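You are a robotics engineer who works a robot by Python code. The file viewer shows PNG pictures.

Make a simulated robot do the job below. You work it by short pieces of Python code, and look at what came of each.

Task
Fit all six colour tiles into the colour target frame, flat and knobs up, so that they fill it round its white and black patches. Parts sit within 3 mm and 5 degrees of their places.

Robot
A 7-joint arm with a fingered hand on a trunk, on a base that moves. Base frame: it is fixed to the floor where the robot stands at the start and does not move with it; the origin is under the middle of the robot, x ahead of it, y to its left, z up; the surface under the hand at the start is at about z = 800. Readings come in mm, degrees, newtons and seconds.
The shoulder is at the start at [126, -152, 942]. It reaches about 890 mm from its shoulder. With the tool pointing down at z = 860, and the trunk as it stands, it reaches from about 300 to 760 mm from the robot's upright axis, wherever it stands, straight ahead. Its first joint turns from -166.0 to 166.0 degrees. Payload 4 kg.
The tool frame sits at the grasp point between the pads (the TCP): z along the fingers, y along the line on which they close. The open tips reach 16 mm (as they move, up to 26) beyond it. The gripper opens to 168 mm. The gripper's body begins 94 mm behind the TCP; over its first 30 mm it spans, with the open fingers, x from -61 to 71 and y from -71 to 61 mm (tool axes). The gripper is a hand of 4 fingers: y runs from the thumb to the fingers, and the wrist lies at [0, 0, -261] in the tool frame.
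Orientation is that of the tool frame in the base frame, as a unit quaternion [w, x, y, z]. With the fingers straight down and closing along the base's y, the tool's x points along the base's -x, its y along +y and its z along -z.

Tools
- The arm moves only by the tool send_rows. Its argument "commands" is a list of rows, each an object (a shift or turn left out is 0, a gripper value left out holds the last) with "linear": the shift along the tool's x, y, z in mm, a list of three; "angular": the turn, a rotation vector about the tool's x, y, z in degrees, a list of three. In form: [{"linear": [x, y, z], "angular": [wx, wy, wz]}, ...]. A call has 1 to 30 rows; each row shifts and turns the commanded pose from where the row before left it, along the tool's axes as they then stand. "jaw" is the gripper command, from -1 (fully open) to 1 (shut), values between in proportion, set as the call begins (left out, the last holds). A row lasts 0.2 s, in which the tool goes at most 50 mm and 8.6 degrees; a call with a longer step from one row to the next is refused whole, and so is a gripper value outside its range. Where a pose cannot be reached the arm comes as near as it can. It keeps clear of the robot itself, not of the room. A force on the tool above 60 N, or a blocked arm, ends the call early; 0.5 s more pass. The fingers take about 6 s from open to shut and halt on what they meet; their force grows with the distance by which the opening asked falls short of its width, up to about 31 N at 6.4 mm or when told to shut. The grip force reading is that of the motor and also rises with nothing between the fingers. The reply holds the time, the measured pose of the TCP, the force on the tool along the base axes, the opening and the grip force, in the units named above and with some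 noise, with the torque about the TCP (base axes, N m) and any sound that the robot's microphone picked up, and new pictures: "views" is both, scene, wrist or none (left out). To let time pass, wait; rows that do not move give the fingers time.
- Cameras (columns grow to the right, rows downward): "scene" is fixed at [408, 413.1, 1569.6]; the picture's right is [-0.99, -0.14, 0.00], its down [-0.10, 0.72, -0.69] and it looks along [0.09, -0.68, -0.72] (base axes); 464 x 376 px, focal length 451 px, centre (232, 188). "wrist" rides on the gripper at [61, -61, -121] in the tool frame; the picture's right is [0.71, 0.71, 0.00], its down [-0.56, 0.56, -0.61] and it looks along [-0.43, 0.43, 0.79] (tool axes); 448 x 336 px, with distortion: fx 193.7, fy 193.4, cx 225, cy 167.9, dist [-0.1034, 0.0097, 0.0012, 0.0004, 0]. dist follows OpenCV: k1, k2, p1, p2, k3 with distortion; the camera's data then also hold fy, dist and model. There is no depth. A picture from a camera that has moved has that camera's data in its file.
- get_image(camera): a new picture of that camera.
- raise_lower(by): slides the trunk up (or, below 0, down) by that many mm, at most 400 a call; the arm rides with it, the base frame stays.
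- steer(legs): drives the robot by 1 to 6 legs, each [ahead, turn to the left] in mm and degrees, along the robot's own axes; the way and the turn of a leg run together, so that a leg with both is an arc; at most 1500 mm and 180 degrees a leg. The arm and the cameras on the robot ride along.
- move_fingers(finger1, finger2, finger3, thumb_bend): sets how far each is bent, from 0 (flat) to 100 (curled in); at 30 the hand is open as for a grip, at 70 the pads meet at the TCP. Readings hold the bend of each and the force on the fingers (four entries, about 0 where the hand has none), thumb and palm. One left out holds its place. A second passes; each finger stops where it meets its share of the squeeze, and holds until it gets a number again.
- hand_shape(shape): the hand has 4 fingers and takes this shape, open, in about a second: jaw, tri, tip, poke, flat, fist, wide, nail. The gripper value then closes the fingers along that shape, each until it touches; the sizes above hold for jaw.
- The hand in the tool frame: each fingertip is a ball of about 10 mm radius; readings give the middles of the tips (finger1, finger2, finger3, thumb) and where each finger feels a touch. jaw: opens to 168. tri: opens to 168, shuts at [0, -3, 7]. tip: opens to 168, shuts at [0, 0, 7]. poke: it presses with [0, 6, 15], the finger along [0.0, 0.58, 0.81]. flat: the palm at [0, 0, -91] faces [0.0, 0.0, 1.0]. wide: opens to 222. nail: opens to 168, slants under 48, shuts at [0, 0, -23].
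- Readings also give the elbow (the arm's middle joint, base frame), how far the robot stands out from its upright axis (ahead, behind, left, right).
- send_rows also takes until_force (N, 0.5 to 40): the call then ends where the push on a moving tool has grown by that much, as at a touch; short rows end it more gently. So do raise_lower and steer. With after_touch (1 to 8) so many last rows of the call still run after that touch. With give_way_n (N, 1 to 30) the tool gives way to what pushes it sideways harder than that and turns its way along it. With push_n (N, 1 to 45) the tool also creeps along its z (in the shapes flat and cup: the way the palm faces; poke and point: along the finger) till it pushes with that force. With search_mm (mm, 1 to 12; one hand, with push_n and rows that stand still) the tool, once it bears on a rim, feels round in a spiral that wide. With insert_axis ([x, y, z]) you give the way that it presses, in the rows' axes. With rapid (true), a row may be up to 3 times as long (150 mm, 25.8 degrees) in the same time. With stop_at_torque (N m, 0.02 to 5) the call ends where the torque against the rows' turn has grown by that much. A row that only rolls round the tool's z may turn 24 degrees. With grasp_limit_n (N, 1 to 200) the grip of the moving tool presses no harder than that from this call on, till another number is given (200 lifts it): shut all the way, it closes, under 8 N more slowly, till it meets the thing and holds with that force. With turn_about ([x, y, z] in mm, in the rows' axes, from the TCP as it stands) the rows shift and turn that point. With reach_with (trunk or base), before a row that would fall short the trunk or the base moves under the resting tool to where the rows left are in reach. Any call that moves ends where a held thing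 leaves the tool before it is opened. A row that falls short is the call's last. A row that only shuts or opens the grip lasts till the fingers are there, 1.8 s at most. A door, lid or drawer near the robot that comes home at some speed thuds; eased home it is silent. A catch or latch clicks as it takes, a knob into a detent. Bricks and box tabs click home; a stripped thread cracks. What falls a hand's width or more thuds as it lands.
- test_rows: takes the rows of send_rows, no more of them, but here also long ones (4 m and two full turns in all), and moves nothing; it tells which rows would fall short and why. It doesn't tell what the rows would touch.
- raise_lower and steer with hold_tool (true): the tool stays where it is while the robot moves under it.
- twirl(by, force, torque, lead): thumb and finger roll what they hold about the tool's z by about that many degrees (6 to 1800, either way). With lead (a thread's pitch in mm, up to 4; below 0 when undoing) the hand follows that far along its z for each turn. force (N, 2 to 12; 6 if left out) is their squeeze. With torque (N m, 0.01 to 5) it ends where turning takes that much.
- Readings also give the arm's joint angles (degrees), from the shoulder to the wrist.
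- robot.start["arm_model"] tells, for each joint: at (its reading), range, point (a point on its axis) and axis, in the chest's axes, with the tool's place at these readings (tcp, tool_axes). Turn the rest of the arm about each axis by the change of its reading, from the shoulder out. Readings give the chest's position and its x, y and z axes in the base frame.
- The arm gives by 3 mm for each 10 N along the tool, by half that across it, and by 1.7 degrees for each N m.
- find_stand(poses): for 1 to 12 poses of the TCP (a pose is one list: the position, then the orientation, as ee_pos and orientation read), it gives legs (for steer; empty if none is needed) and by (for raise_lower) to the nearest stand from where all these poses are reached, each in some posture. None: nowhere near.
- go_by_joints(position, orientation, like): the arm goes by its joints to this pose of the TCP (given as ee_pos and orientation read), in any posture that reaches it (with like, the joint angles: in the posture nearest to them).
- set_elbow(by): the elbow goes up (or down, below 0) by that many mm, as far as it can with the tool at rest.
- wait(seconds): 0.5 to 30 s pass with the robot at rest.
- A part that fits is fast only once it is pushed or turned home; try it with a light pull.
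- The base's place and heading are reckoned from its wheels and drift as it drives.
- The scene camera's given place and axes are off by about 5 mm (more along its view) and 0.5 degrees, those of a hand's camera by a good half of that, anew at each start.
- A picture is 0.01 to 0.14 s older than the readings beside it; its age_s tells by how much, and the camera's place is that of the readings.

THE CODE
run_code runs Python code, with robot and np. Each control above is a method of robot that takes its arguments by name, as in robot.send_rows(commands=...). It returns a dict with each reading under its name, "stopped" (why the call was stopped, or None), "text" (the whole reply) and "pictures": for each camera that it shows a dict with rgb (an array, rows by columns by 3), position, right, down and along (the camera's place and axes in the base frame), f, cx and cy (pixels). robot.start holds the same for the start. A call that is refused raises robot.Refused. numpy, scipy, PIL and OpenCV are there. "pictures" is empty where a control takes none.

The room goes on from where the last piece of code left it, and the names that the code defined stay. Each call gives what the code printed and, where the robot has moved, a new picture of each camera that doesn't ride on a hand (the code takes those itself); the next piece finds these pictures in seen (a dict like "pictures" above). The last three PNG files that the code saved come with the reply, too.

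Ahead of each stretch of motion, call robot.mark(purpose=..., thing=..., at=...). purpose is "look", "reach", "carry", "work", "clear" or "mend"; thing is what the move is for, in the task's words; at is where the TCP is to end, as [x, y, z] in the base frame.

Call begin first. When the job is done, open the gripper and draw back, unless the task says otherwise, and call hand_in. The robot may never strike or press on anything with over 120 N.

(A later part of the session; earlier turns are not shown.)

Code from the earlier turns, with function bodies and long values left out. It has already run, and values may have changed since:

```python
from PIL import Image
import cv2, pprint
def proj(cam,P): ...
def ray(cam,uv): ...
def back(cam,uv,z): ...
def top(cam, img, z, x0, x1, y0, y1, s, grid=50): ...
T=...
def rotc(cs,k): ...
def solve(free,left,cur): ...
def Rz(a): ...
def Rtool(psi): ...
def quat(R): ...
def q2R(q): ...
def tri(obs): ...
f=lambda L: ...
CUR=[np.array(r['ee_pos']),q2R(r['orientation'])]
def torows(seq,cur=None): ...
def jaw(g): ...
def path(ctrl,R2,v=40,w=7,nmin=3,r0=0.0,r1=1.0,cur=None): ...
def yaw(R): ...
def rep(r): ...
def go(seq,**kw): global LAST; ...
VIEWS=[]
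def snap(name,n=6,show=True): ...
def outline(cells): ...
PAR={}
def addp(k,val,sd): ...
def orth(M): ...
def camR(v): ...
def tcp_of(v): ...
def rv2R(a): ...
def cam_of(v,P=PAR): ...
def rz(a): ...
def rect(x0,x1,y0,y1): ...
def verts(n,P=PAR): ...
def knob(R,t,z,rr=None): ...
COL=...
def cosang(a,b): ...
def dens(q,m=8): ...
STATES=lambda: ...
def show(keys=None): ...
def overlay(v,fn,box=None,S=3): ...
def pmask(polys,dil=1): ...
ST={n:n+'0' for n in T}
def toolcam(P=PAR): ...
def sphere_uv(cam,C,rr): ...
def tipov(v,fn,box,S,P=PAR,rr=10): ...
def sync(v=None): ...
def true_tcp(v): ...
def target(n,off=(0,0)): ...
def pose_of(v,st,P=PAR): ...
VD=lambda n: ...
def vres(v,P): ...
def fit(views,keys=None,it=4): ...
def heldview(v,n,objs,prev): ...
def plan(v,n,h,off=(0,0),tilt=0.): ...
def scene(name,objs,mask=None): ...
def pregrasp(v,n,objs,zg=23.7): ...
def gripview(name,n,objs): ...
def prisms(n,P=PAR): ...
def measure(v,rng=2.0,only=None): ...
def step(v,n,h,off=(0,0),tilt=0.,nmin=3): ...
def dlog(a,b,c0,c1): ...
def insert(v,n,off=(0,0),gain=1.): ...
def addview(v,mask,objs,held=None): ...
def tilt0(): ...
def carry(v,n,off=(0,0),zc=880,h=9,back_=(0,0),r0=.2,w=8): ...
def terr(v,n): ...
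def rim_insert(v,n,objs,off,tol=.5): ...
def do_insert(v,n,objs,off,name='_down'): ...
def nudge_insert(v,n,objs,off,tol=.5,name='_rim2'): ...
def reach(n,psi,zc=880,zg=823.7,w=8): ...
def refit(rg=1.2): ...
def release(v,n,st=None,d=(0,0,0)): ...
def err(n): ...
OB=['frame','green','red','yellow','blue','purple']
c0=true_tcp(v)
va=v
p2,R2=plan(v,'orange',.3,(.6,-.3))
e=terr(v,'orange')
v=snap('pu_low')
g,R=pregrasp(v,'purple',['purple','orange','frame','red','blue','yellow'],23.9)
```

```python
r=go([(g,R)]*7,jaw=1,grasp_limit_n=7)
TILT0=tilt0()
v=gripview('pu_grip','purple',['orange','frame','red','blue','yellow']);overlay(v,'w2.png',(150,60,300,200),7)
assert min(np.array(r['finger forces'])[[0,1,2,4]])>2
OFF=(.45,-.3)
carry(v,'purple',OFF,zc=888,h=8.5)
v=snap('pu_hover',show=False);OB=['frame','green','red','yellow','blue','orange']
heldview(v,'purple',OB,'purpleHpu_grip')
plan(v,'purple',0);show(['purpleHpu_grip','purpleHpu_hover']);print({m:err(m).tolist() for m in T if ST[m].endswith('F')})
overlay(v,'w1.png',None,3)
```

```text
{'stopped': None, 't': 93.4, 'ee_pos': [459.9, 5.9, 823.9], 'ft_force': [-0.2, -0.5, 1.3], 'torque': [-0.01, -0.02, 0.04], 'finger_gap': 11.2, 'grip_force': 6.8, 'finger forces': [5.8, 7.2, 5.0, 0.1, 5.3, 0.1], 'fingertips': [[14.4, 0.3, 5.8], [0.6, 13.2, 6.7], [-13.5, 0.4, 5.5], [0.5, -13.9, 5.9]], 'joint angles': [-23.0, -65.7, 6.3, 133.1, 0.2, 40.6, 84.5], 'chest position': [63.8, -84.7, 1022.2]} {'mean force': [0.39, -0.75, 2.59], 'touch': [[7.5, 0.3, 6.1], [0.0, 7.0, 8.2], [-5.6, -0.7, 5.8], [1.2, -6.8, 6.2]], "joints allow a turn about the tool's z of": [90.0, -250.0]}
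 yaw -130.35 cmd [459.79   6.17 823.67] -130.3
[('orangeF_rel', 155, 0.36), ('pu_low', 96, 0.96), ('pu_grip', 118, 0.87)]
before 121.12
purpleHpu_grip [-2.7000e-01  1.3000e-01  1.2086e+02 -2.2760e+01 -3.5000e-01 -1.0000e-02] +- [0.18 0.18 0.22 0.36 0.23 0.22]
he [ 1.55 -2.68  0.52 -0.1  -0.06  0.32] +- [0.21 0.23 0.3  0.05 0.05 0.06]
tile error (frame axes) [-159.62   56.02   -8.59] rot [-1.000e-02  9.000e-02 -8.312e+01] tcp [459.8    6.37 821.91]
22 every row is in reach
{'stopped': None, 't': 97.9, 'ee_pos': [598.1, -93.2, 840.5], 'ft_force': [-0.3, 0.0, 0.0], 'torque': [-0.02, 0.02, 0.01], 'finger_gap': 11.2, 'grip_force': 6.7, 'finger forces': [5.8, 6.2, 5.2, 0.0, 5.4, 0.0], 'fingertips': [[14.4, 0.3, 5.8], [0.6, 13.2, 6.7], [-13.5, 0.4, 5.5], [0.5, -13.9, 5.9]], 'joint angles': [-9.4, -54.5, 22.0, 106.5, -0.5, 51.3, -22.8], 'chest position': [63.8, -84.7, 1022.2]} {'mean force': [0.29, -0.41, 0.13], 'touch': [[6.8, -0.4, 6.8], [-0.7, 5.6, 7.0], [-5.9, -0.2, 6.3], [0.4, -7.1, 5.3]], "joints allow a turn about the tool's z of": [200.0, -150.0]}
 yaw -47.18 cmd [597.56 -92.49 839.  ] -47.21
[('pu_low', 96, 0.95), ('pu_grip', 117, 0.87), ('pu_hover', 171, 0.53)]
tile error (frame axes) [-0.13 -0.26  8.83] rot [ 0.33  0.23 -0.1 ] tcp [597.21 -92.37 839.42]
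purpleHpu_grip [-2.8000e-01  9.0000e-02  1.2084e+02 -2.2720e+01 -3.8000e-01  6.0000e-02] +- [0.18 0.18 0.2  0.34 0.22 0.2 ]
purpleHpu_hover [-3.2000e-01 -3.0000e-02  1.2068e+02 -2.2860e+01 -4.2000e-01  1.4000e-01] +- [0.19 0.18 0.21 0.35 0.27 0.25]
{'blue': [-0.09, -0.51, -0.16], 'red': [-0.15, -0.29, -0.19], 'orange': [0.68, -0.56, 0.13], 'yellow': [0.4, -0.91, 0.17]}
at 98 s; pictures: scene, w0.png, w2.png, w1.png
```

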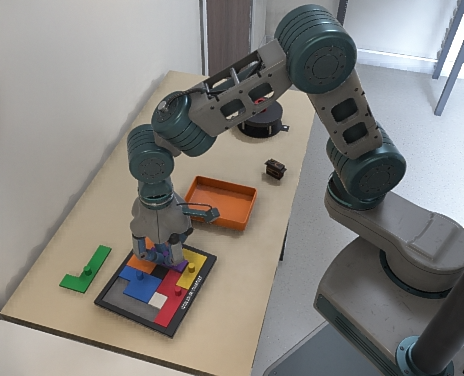

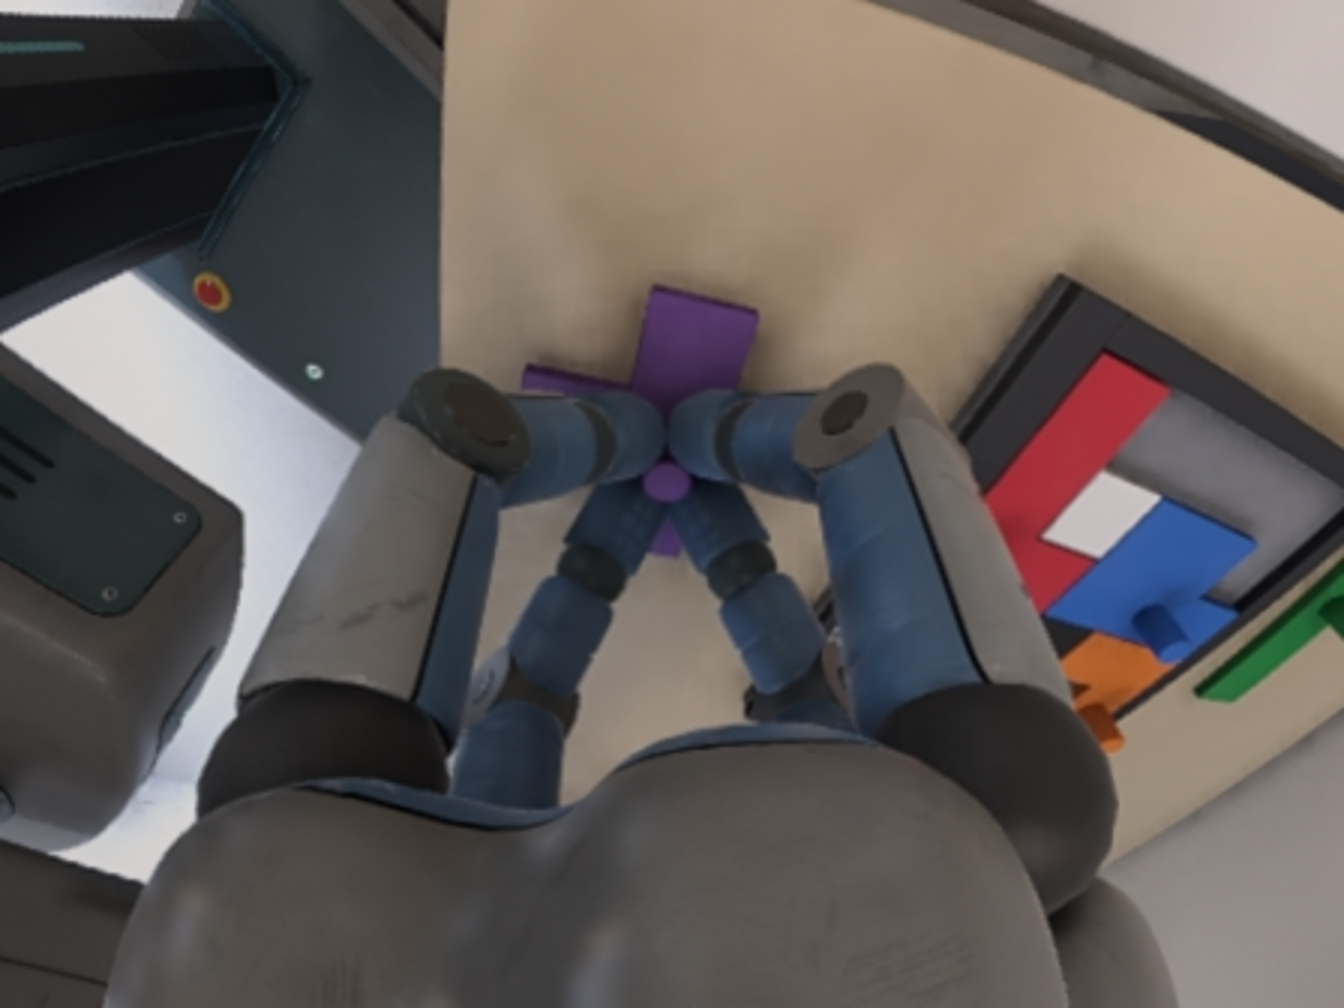

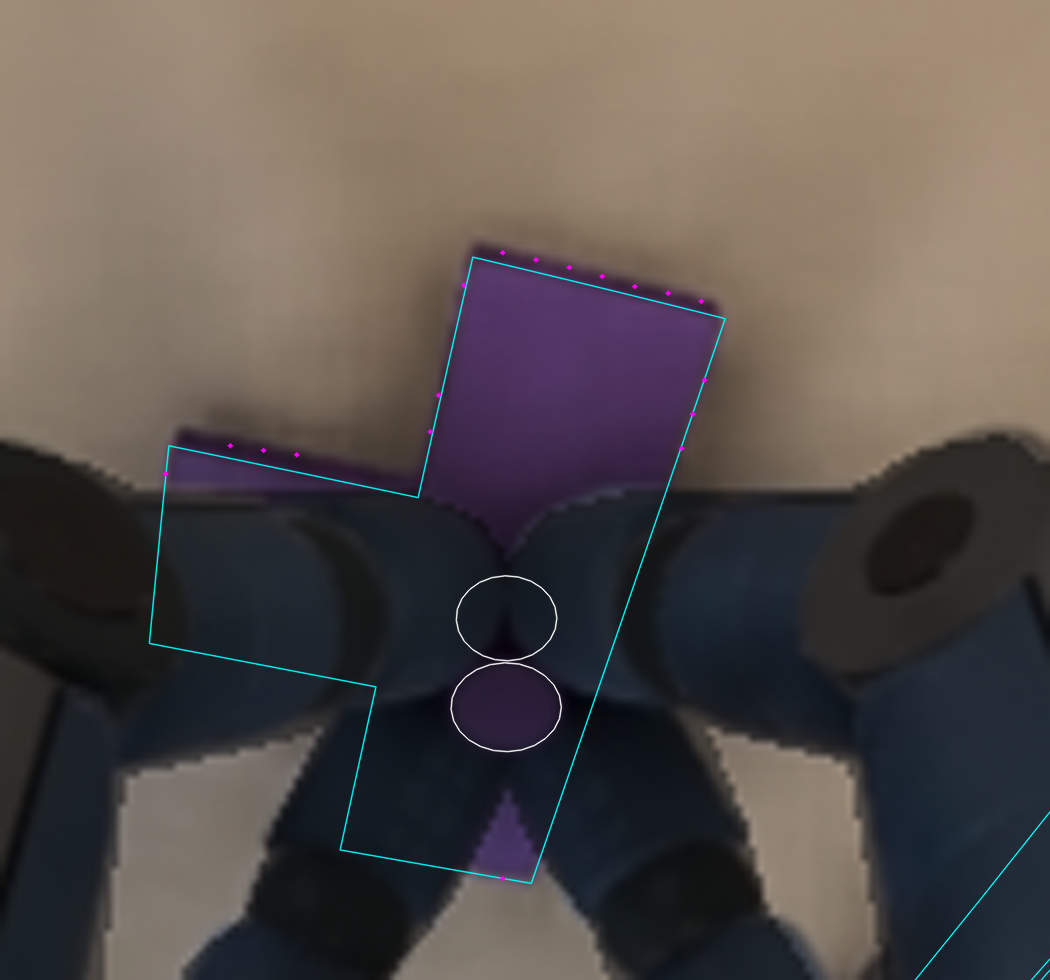

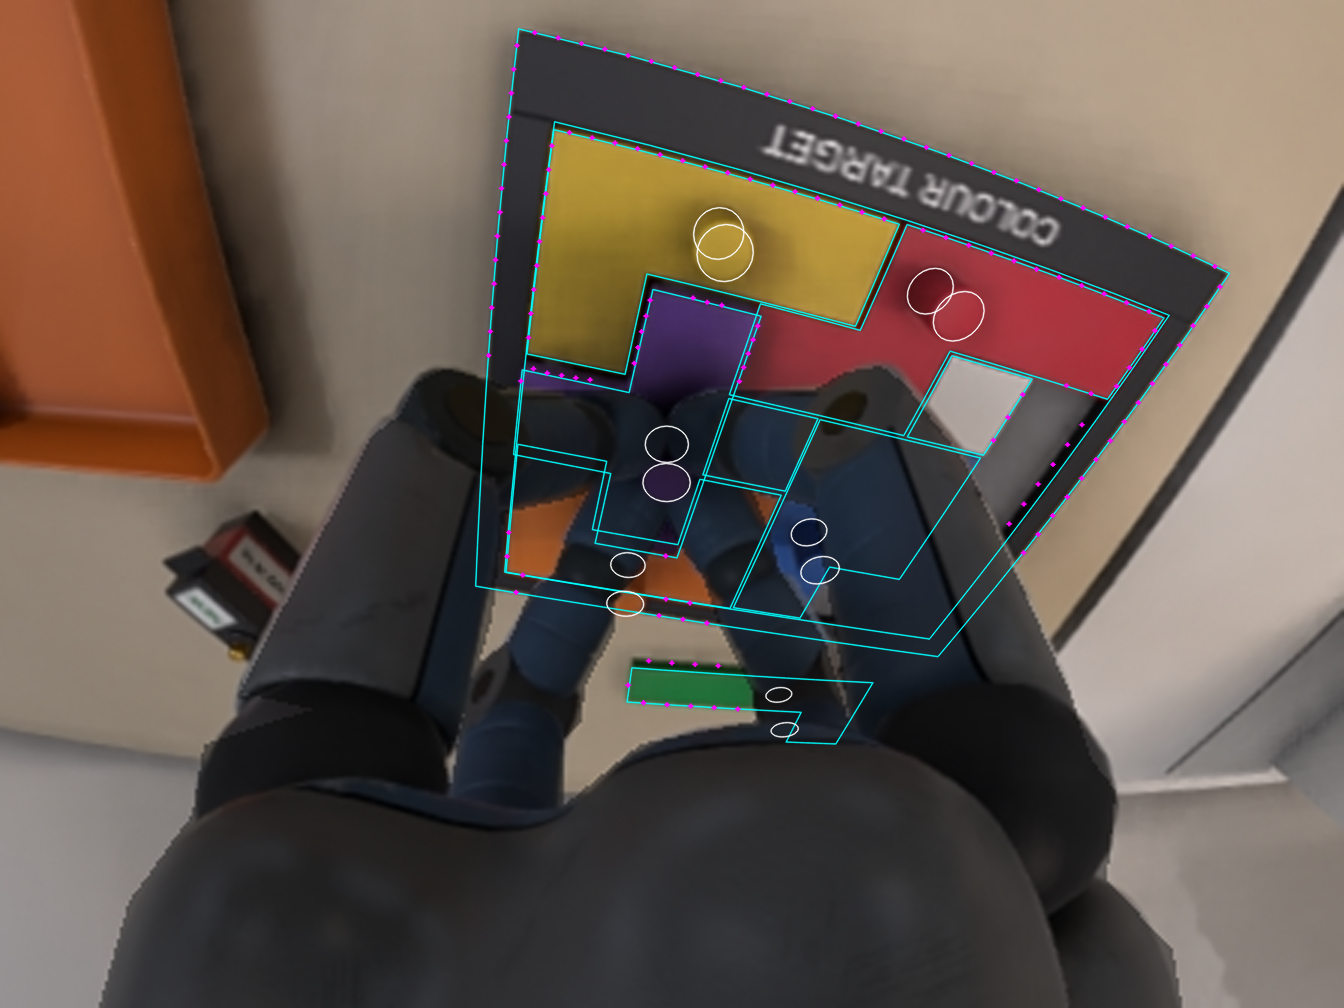

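```python
v=do_insert(v,'purple',OB,(.55,-.3))
```

```text
tile error (frame axes) [-0.68  0.04  8.83] rot [ 0.33  0.23 -0.1 ] tcp [597.21 -92.37 839.42]
{'stopped': None, 't': 100.4, 'ee_pos': [598.2, -92.1, 830.6], 'ft_force': [0.4, -0.8, -0.1], 'torque': [0.02, 0.02, -0.02], 'finger_gap': 11.2, 'grip_force': 7.3, 'finger forces': [5.5, 7.6, 5.2, 0.0, 5.7, 0.0], 'fingertips': [[14.4, 0.3, 5.8], [-0.5, 13.4, 6.1], [-13.5, 0.4, 5.5], [0.5, -13.9, 5.9]], 'joint angles': [-9.3, -54.8, 22.9, 107.2, -0.5, 49.6, -23.1], 'chest position': [63.8, -84.7, 1022.2]} {'touch': [[7.0, -0.4, 5.6], [0.1, 7.3, 7.6], [-6.6, 0.2, 6.0], [0.3, -6.8, 6.3]], "joints allow a turn about the tool's z of": [200.0, -150.0]}
 yaw -46.67 cmd [597.72 -92.55 829.38] -47.03
[('pu_grip', 117, 0.87), ('pu_hover', 175, 0.54), ('purple_down', 155, 0.71)]
cmd [  0.51  -0.18 -10.03] [-0.   0.   0.1] true [-0.79  0.54 -8.83] [-0.08  0.08  0.09] cam [-0.31 -0.4  -9.78] [-0.05 -0.08  0.48] ee [ 0.1  1.1 -9.9] dq [ 0.1 -0.3  0.9  0.7  0.  -1.7 -0.3]
tile error (frame axes) [-0.95  0.   -0.17] rot [ 0.29  0.32 -0.  ] tcp [596.41 -91.92 830.56]
at 100 s; pictures: scene, w0.png
```

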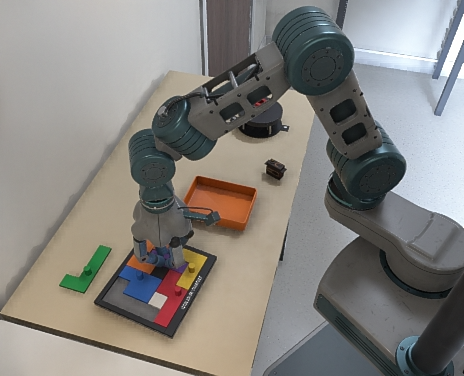

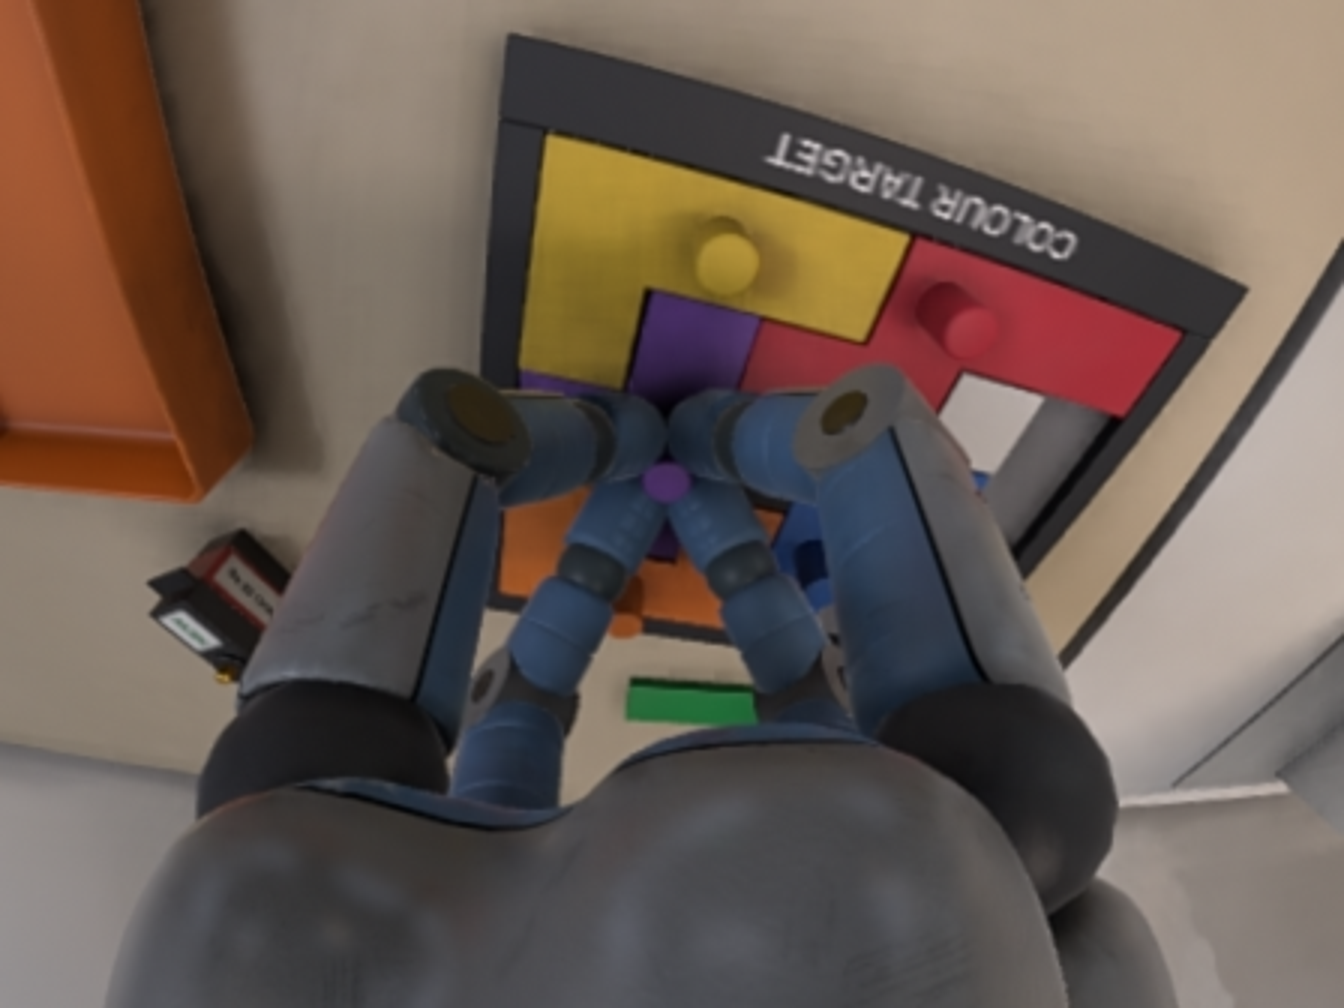

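```python
addp('yellow2F',PAR['yellowF'],1);ST['yellow']='yellow2F';v['obj']['yellow']='yellow2F'
v=release(v,'purple',d=(0,0,1.2))
```

```text
{'stopped': None, 't': 101.8, 'ee_pos': [597.6, -92.2, 833.6], 'ft_force': [-0.4, -0.2, 0.4], 'torque': [0.01, -0.01, 0.0], 'finger_gap': 28.4, 'grip_force': 0.1, 'finger forces': [0.1, 0.0, 0.0, 0.1, 0.0, 0.1], 'fingertips': [[23.6, -0.4, 5.8], [-0.8, 23.0, 7.0], [-22.7, -0.2, 5.9], [0.4, -23.4, 6.0]], 'joint angles': [-9.3, -54.8, 22.9, 107.1, -0.5, 49.8, -23.1], 'chest position': [63.8, -84.7, 1022.2]} {'mean force': [0.09, -0.19, -0.02], "joints allow a turn about the tool's z of": [200.0, -150.0]}
 yaw -46.67 cmd [596.41 -91.92 831.76] -47.03
[('pu_hover', 175, 0.47), ('purple_down', 155, 0.47), ('purpleF_rel', 150, 0.49)]
{'blue': [-0.09, -0.5, -0.15], 'red': [-0.11, -0.3, -0.17], 'purple': [-0.96, 0.07, -0.14], 'orange': [0.71, -0.62, 0.12], 'yellow': [0.12, -0.76, -0.2]}
at 102 s; pictures: scene, w0.png
```

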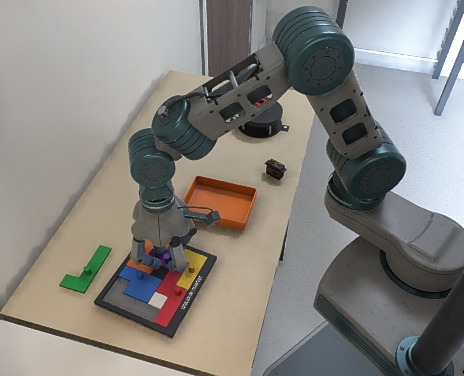

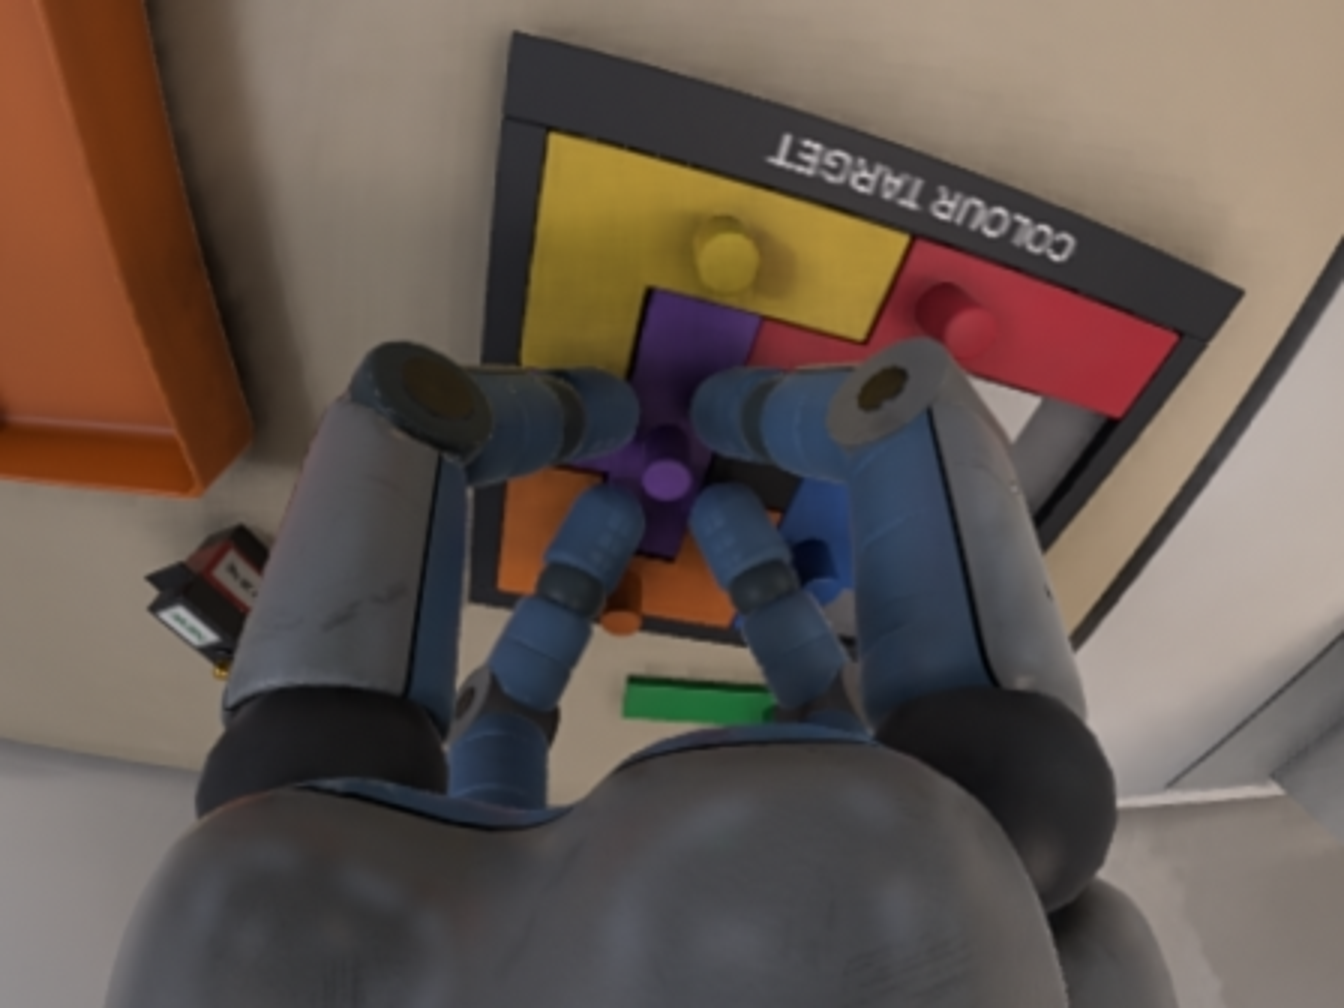

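```python
r=reach('green',22)
v=snap('g_low')
g,R=pregrasp(v,'green',['green','purple','orange','frame','red','blue','yellow'],24.0)
```

```text
16 every row is in reach
{'stopped': None, 't': 105.2, 'ee_pos': [749.0, -47.8, 825.7], 'ft_force': [-0.3, 0.3, -0.4], 'torque': [-0.02, 0.04, -0.02], 'finger_gap': 28.4, 'grip_force': 0.0, 'finger forces': [0.0, 0.1, 0.0, 0.1, 0.0, 0.1], 'fingertips': [[23.6, -0.4, 5.8], [-0.8, 23.0, 7.0], [-22.7, -0.2, 5.9], [0.4, -23.4, 6.0]], 'joint angles': [-23.4, -36.6, 51.4, 60.1, -0.1, 68.4, -96.0], 'chest position': [63.8, -84.7, 1022.2]} {"joints allow a turn about the tool's z of": [280.0, -70.0]}
 yaw 21.79 cmd [746.62 -47.47 824.2 ] 22.0
[('purple_down', 155, 0.47), ('purpleF_rel', 148, 0.51), ('g_low', 100, 0.79)]
tcp [749.36 -48.08 824.11] offset [ 2.7  -0.45  0.38] tool z [ 3.e-04  1.e-03 -1.e+00]
at 105 s; pictures: scene, w0.png
```

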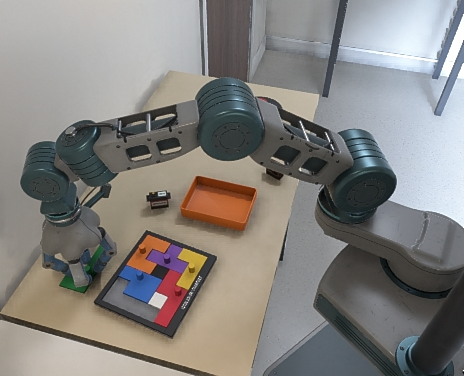

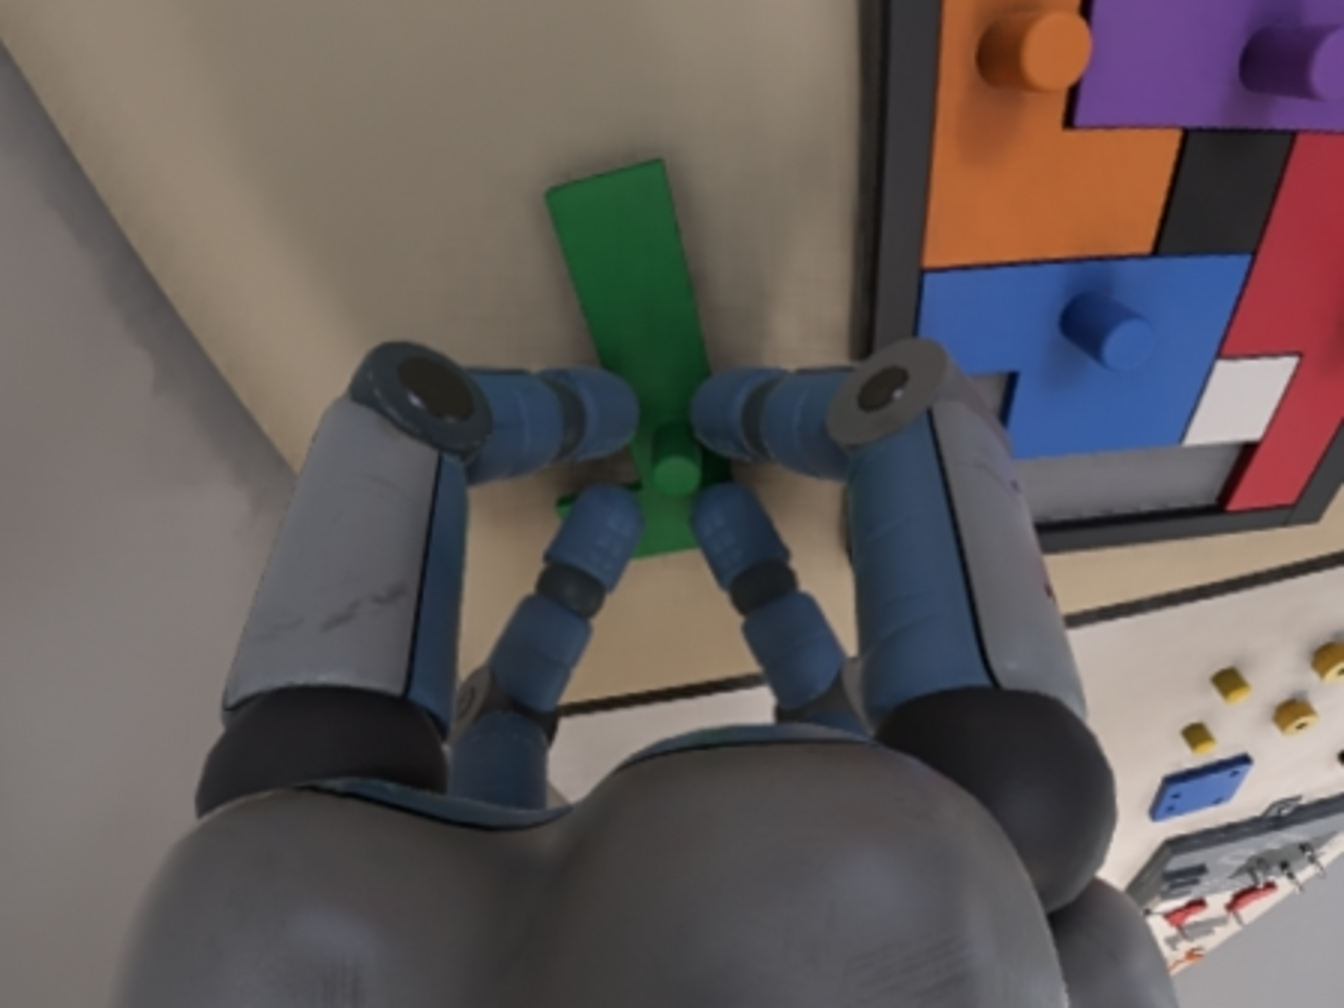

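```python
r=go([(g+[0,0,.2],R)]*7,jaw=1,grasp_limit_n=7)
TILT0=tilt0()
OB=['frame','purple','red','yellow','blue','orange']
v=gripview('g_grip','green',OB)
assert min(np.array(r['finger forces'])[[0,1,2,4]])>2
OFF=(0.05,0)
carry(v,'green',OFF,zc=888,h=9,r0=.24)
v=snap('g_hover',show=False)
heldview(v,'green',OB,'greenHg_grip')
plan(v,'green',0);show(['greenHg_grip','greenHg_hover']);print({m:err(m).tolist() for m in T if ST[m].endswith('F')})
overlay(v,'w1.png',None,3)
```

```text
{'stopped': None, 't': 106.7, 'ee_pos': [747.4, -46.9, 824.8], 'ft_force': [-0.2, 0.3, -0.2], 'torque': [-0.01, -0.01, -0.05], 'finger_gap': 10.3, 'grip_force': 5.3, 'finger forces': [4.1, 5.6, 3.8, 0.0, 5.7, 0.0], 'fingertips': [[14.7, 0.2, 5.6], [-0.1, 13.0, 6.9], [-13.8, 0.6, 6.2], [0.3, -13.8, 6.4]], 'joint angles': [-23.0, -37.2, 51.0, 60.9, -0.1, 68.0, -95.8], 'chest position': [63.9, -84.7, 1022.2]} {'mean force': [-0.45, 0.0, 0.49], 'touch': [[5.5, -0.3, 6.1], [0.3, 6.2, 7.1], [-6.0, 0.2, 5.4], [-0.3, -6.5, 7.6]], "joints allow a turn about the tool's z of": [280.0, -70.0]}
 yaw 21.79 cmd [746.66 -47.63 823.93] 22.0
[('purpleF_rel', 148, 0.52), ('g_low', 98, 0.79), ('g_grip', 127, 0.66)]
before -32.0
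greenHg_grip [ 9.000e-02 -1.000e-01 -3.076e+01 -2.391e+01 -8.500e-01 -3.000e-02] +- [0.17 0.16 0.17 0.36 0.41 0.31]
he [ 1.63 -2.6   0.77 -0.06 -0.09  0.34] +- [0.19 0.22 0.28 0.04 0.05 0.05]
tile error (frame axes) [103.53 -28.3   -7.71] rot [-0.88  0.28 97.5 ] tcp [746.81 -48.5  823.92]
27 every row is in reach
{'stopped': None, 't': 112.6, 'ee_pos': [655.0, 7.8, 841.3], 'ft_force': [-0.5, 1.0, -0.5], 'torque': [-0.01, 0.02, -0.01], 'finger_gap': 10.6, 'grip_force': 7.3, 'finger forces': [5.3, 8.3, 4.2, 0.1, 7.3, 0.0], 'fingertips': [[14.7, 0.2, 5.6], [0.7, 11.8, 7.2], [-13.8, 0.6, 6.2], [0.3, -13.8, 6.4]], 'joint angles': [-24.4, -46.3, 33.7, 87.7, 0.8, 58.7, 11.3], 'chest position': [63.8, -84.7, 1022.3]} {'mean force': [0.04, -0.14, -0.07], 'touch': [[6.3, 0.2, 6.2], [-0.2, 6.0, 6.9], [-5.1, 0.0, 6.0], [-0.1, -6.6, 5.2]], "joints allow a turn about the tool's z of": [170.0, -180.0]}
 yaw -75.62 cmd [655.99   7.81 840.63] -75.61
[('g_low', 99, 0.79), ('g_grip', 128, 0.63), ('g_hover', 128, 0.83)]
tile error (frame axes) [-1.39 -0.07  8.57] rot [-0.76  0.3   0.05] tcp [654.72   8.38 839.82]
greenHg_grip [ 3.000e-02 -1.800e-01 -3.066e+01 -2.368e+01 -3.400e-01 -1.800e-01] +- [0.16 0.15 0.15 0.33 0.28 0.26]
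greenHg_hover [  0.11  -0.33 -30.61 -23.54  -0.26  -0.19] +- [0.2  0.2  0.29 0.38 0.37 0.34]
{'blue': [-0.08, -0.52, -0.17], 'red': [-0.13, -0.32, -0.17], 'purple': [-0.89, 0.27, -0.34], 'orange': [0.76, -0.62, 0.15], 'yellow': [0.13, -0.75, -0.19]}
at 113 s; pictures: scene, w0.png, w1.png
```

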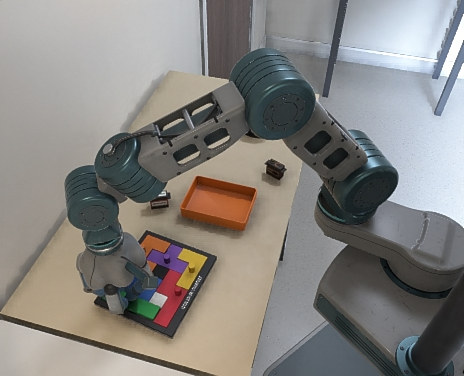

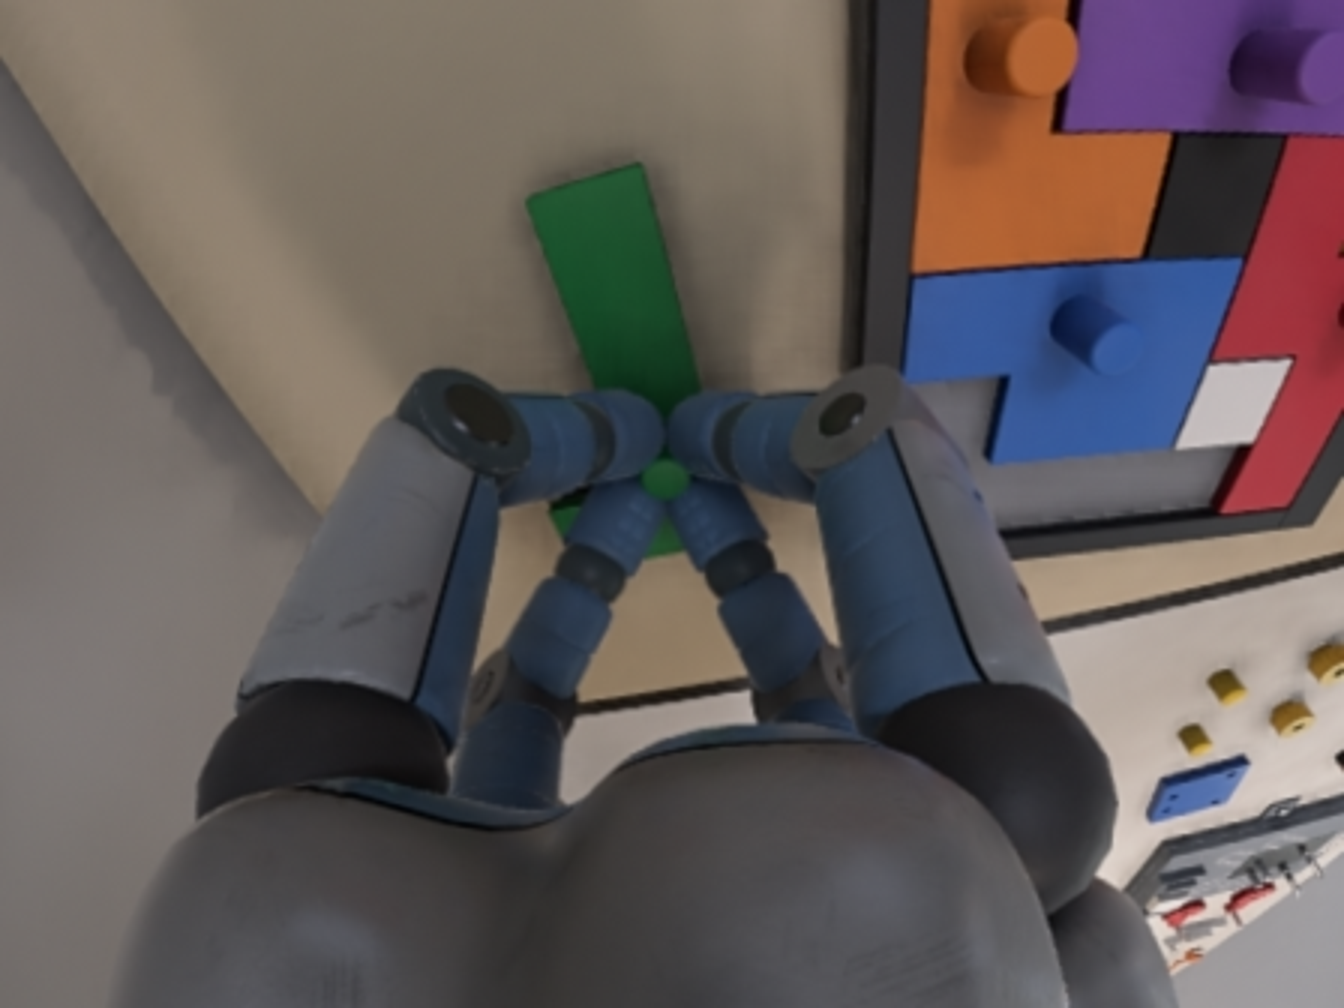

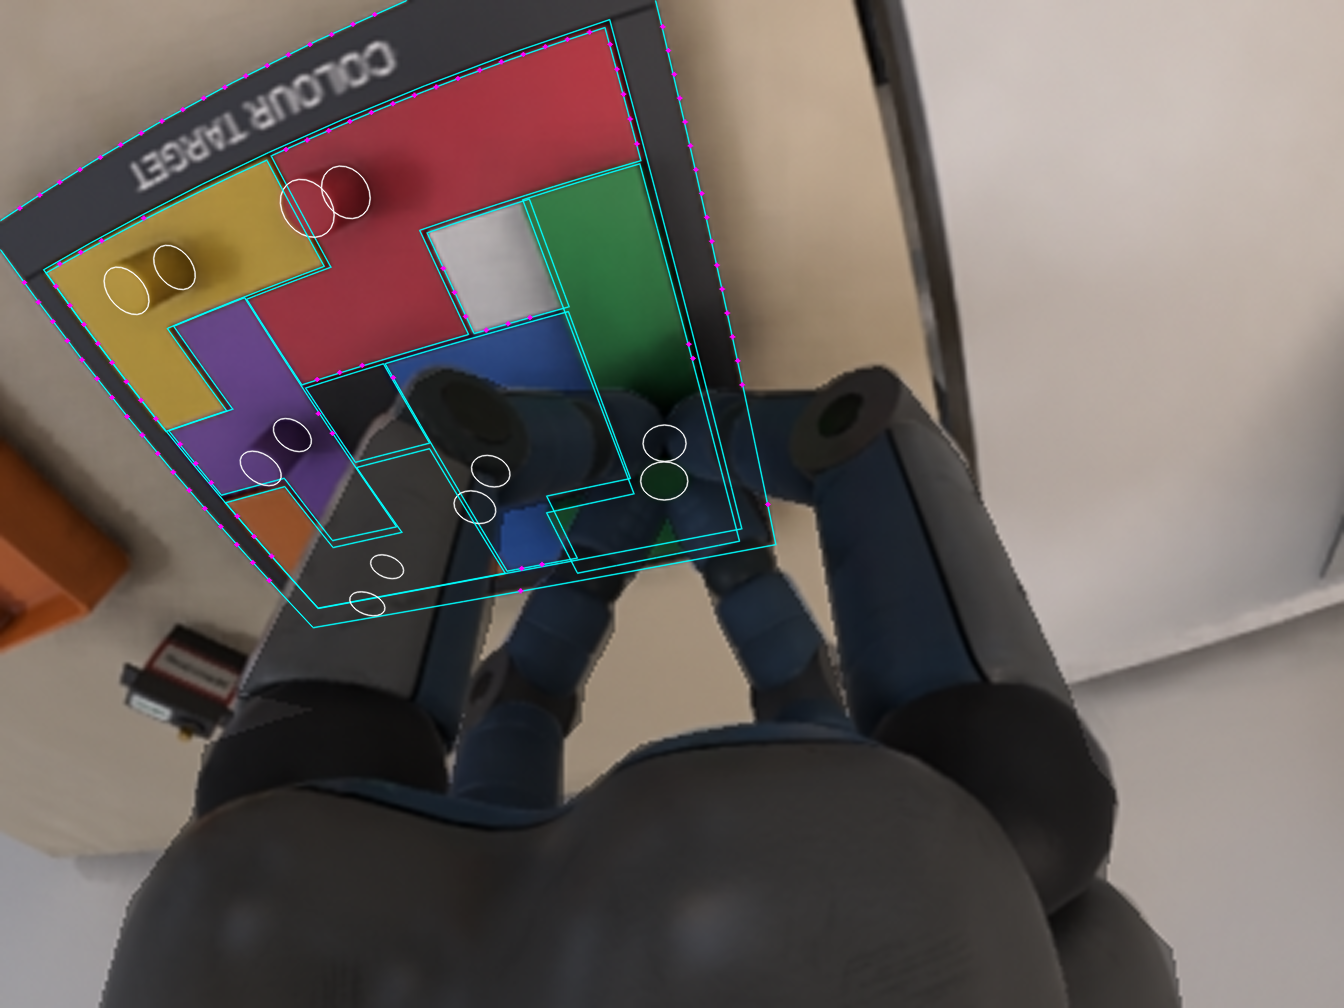

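```python
print(v['img'][75,198],v['img'][105,210])
COL['green']=(46,120,62)
def refit(rg=1.2):
    measure(VIEWS[-1],rg);fit(VIEWS);print([(vv['name'],len(vres(vv,PAR)),float(vres(vv,PAR).std().round(2))) for vv in VIEWS[-2:]])
refit(2);refit();print(len(v['obs']['green']));plan(v,'green',0);show(['greenHg_grip','greenHg_hover'])
overlay(v,'w1.png',(130,30,280,200),6)
```

```text
[ 54.       119.833336  69.      ] [ 43.166668 104.166664  59.      ]
[('g_grip', 128, 0.65), ('g_hover', 174, 1.02)]
[('g_grip', 128, 0.64), ('g_hover', 162, 0.8)]
35
tile error (frame axes) [-1.61 -0.11  8.88] rot [-0.83  0.58  0.54] tcp [654.72   8.38 839.88]
greenHg_grip [ 2.000e-02 -1.600e-01 -3.068e+01 -2.369e+01 -4.600e-01 -2.100e-01] +- [0.16 0.15 0.14 0.33 0.27 0.24]
greenHg_hover [ 3.000e-02 -4.600e-01 -3.012e+01 -2.330e+01 -5.500e-01 -2.000e-01] +- [0.17 0.16 0.12 0.34 0.3  0.25]
at 113 s; pictures: w1.png
```

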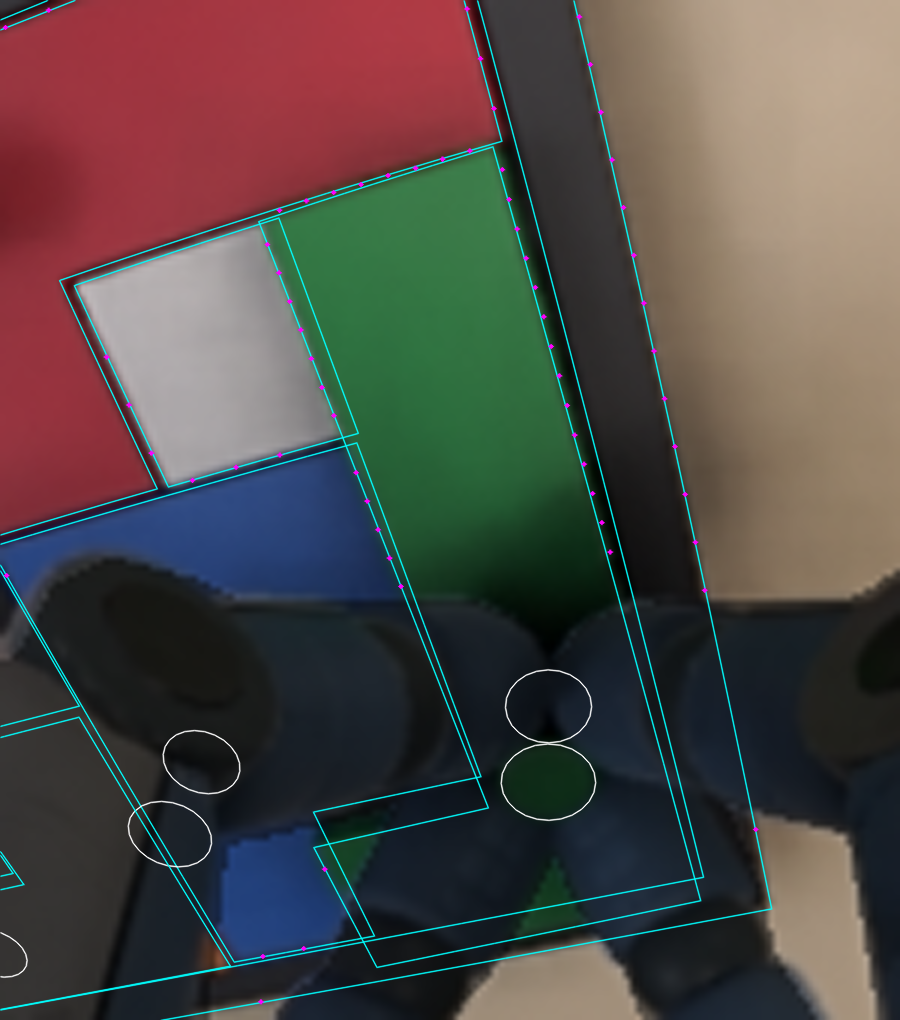

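```python
va=v;c0=true_tcp(v);step(v,'green',6.4,(-.5,-.2),nmin=3)
v=snap('g_rim',show=False);heldview(v,'green',OB,va['obj']['green']);dlog(va,v,c0,CUR);e=terr(v,'green');print('at rim',e.round(2))
if abs(e[:2]-OFF).max()<.5 and abs(e[3])<.3: v=do_insert(v,'green',OB,OFF)
```

```text
tile error (frame axes) [-1.11  0.09  8.88] rot [-0.83  0.58  0.54] tcp [654.72   8.38 839.88]
{'stopped': None, 't': 113.8, 'ee_pos': [655.7, 6.6, 840.1], 'ft_force': [0.3, -0.7, -0.3], 'torque': [-0.01, 0.01, 0.01], 'finger_gap': 10.9, 'grip_force': 7.0, 'finger forces': [6.1, 8.1, 4.7, 0.1, 7.2, 0.0], 'fingertips': [[14.7, 0.2, 5.6], [0.8, 13.0, 5.4], [-13.8, 0.6, 6.2], [0.3, -13.8, 6.4]], 'joint angles': [-24.4, -46.1, 33.8, 87.8, 0.8, 58.5, 11.7], 'chest position': [63.9, -84.7, 1022.3]} {'touch': [[5.7, -0.1, 6.5], [-0.6, 6.1, 6.3], [-5.9, 0.6, 6.2], [0.4, -7.2, 6.0]], "joints allow a turn about the tool's z of": [170.0, -180.0]}
 yaw -76.19 cmd [655.76   7.97 837.4 ] -76.25
[('g_hover', 162, 0.78), ('g_rim', 155, 0.75)]
cmd [ 1.04 -0.41 -2.48] [-0.    0.   -0.54] true [ 0.37 -0.78 -1.55] [-0.03 -0.   -0.47] cam [ 0.08 -0.05 -0.69] [ 0.03  0.05 -0.41] ee [ 0.7 -1.2 -1.2] dq [ 0.   0.2  0.1  0.1  0.  -0.2  0.4]
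at rim [-0.78 -0.7   7.44  0.05]
at 114 s; pictures: scene
```

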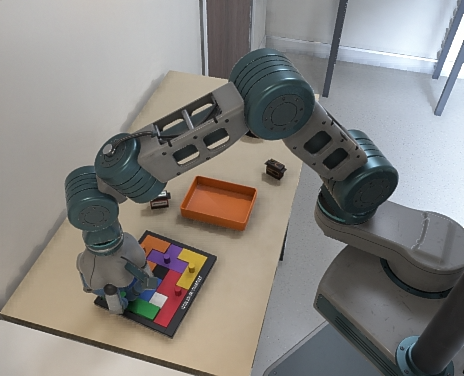

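```python
va=v;c0=true_tcp(v);step(v,'green',6.0,(.05,.05),nmin=2)
v=snap('g_rim2',show=False);heldview(v,'green',OB,va['obj']['green']);dlog(va,v,c0,CUR);e=terr(v,'green');print('at rim',e.round(2))
if abs(e[:2]-OFF).max()<.55 and abs(e[3])<.3: v=do_insert(v,'green',OB,OFF)
```

```text
tile error (frame axes) [-0.83 -0.75  7.44] rot [-1.03 -0.45  0.05] tcp [655.07   7.61 838.37]
{'stopped': None, 't': 114.7, 'ee_pos': [656.9, 8.6, 838.3], 'ft_force': [-0.2, -0.4, -0.1], 'torque': [-0.04, -0.01, -0.02], 'finger_gap': 10.9, 'grip_force': 7.3, 'finger forces': [5.8, 8.4, 4.6, 0.1, 7.2, 0.0], 'fingertips': [[14.7, 0.2, 5.6], [0.2, 12.3, 6.3], [-13.8, 0.6, 6.2], [0.3, -13.8, 6.4]], 'joint angles': [-24.6, -45.9, 34.3, 87.3, 0.8, 58.5, 11.7], 'chest position': [63.8, -84.7, 1022.3]} {'touch': [[6.0, -0.4, 5.9], [-0.4, 6.4, 7.0], [-6.0, 0.3, 6.1], [0.1, -7.1, 6.0]], "joints allow a turn about the tool's z of": [170.0, -180.0]}
 yaw -76.19 cmd [656.07   8.1  836.93] -76.23
[('g_rim', 155, 0.73), ('g_rim2', 148, 0.91)]
cmd [ 1.    0.49 -1.44] [-0.    0.   -0.05] true [ 1.76  1.3  -1.17] [ 0.01 -0.04 -0.02] cam [ 1.31  1.2  -1.64] [-0.01 -0.12 -0.06] ee [ 1.2  2.  -1.8] dq [-0.2  0.2  0.5 -0.5  0.   0.   0. ]
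at rim [-0.48  1.07  6.84  0.21]
at 115 s; pictures: scene
```

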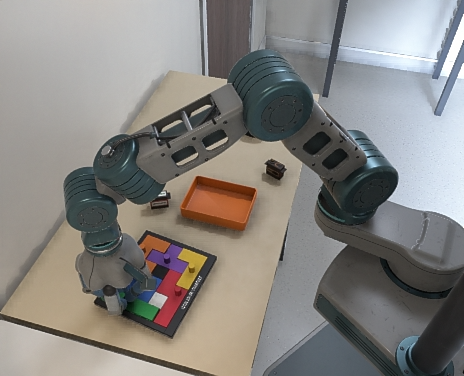

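```python
show(['greenHg_grip','greenHg_hover','greenHg_rim','greenHg_rim2'])
for nm in('g_hover','g_rim','g_rim2'):
    vv=VD(nm);print(nm,terr(vv,'green').round(2),[terr(dict(vv,obj={'green':s}),'green').round(2) for s in('greenHg_grip','greenHg_hover')])
overlay(v,'w1.png',(130,30,280,200),6)
Image.fromarray(np.hstack([cv2.resize(np.clip(VD(nm)['img'][40:200,165:250]*1.4,0,255).astype(np.uint8),None,fx=5,fy=5,interpolation=cv2.INTER_CUBIC) for nm in('g_hover','g_rim','g_rim2')])).save('w0.png')
```

```text
greenHg_grip [ -0.    -0.17 -30.64 -23.66  -0.33  -0.31] +- [0.16 0.15 0.13 0.32 0.24 0.23]
greenHg_hover [-2.000e-02 -4.800e-01 -3.007e+01 -2.322e+01 -3.500e-01 -3.500e-01] +- [0.16 0.15 0.12 0.32 0.27 0.21]
greenHg_rim [ -0.04  -0.51 -30.1  -23.15   0.44  -0.52] +- [0.18 0.17 0.13 0.35 0.33 0.23]
greenHg_rim2 [ -0.44  -0.87 -29.97 -22.71  -1.3   -0.41] +- [0.23 0.22 0.16 0.44 0.41 0.32]
g_hover [-1.63 -0.06  9.03  0.6 ] [array([-1.35,  0.1 ,  8.59,  0.03]), array([-1.63, -0.06,  9.03,  0.6 ])]
g_rim [-0.87 -0.63  7.57  0.09] [array([-0.77, -0.56,  7.06, -0.44]), array([-1.05, -0.71,  7.5 ,  0.13])]
g_rim2 [-0.48  1.07  6.84  0.21] [array([ 0.57,  1.2 ,  5.89, -0.47]), array([0.29, 1.05, 6.33, 0.1 ])]
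at 115 s; pictures: w1.png, w0.png
```

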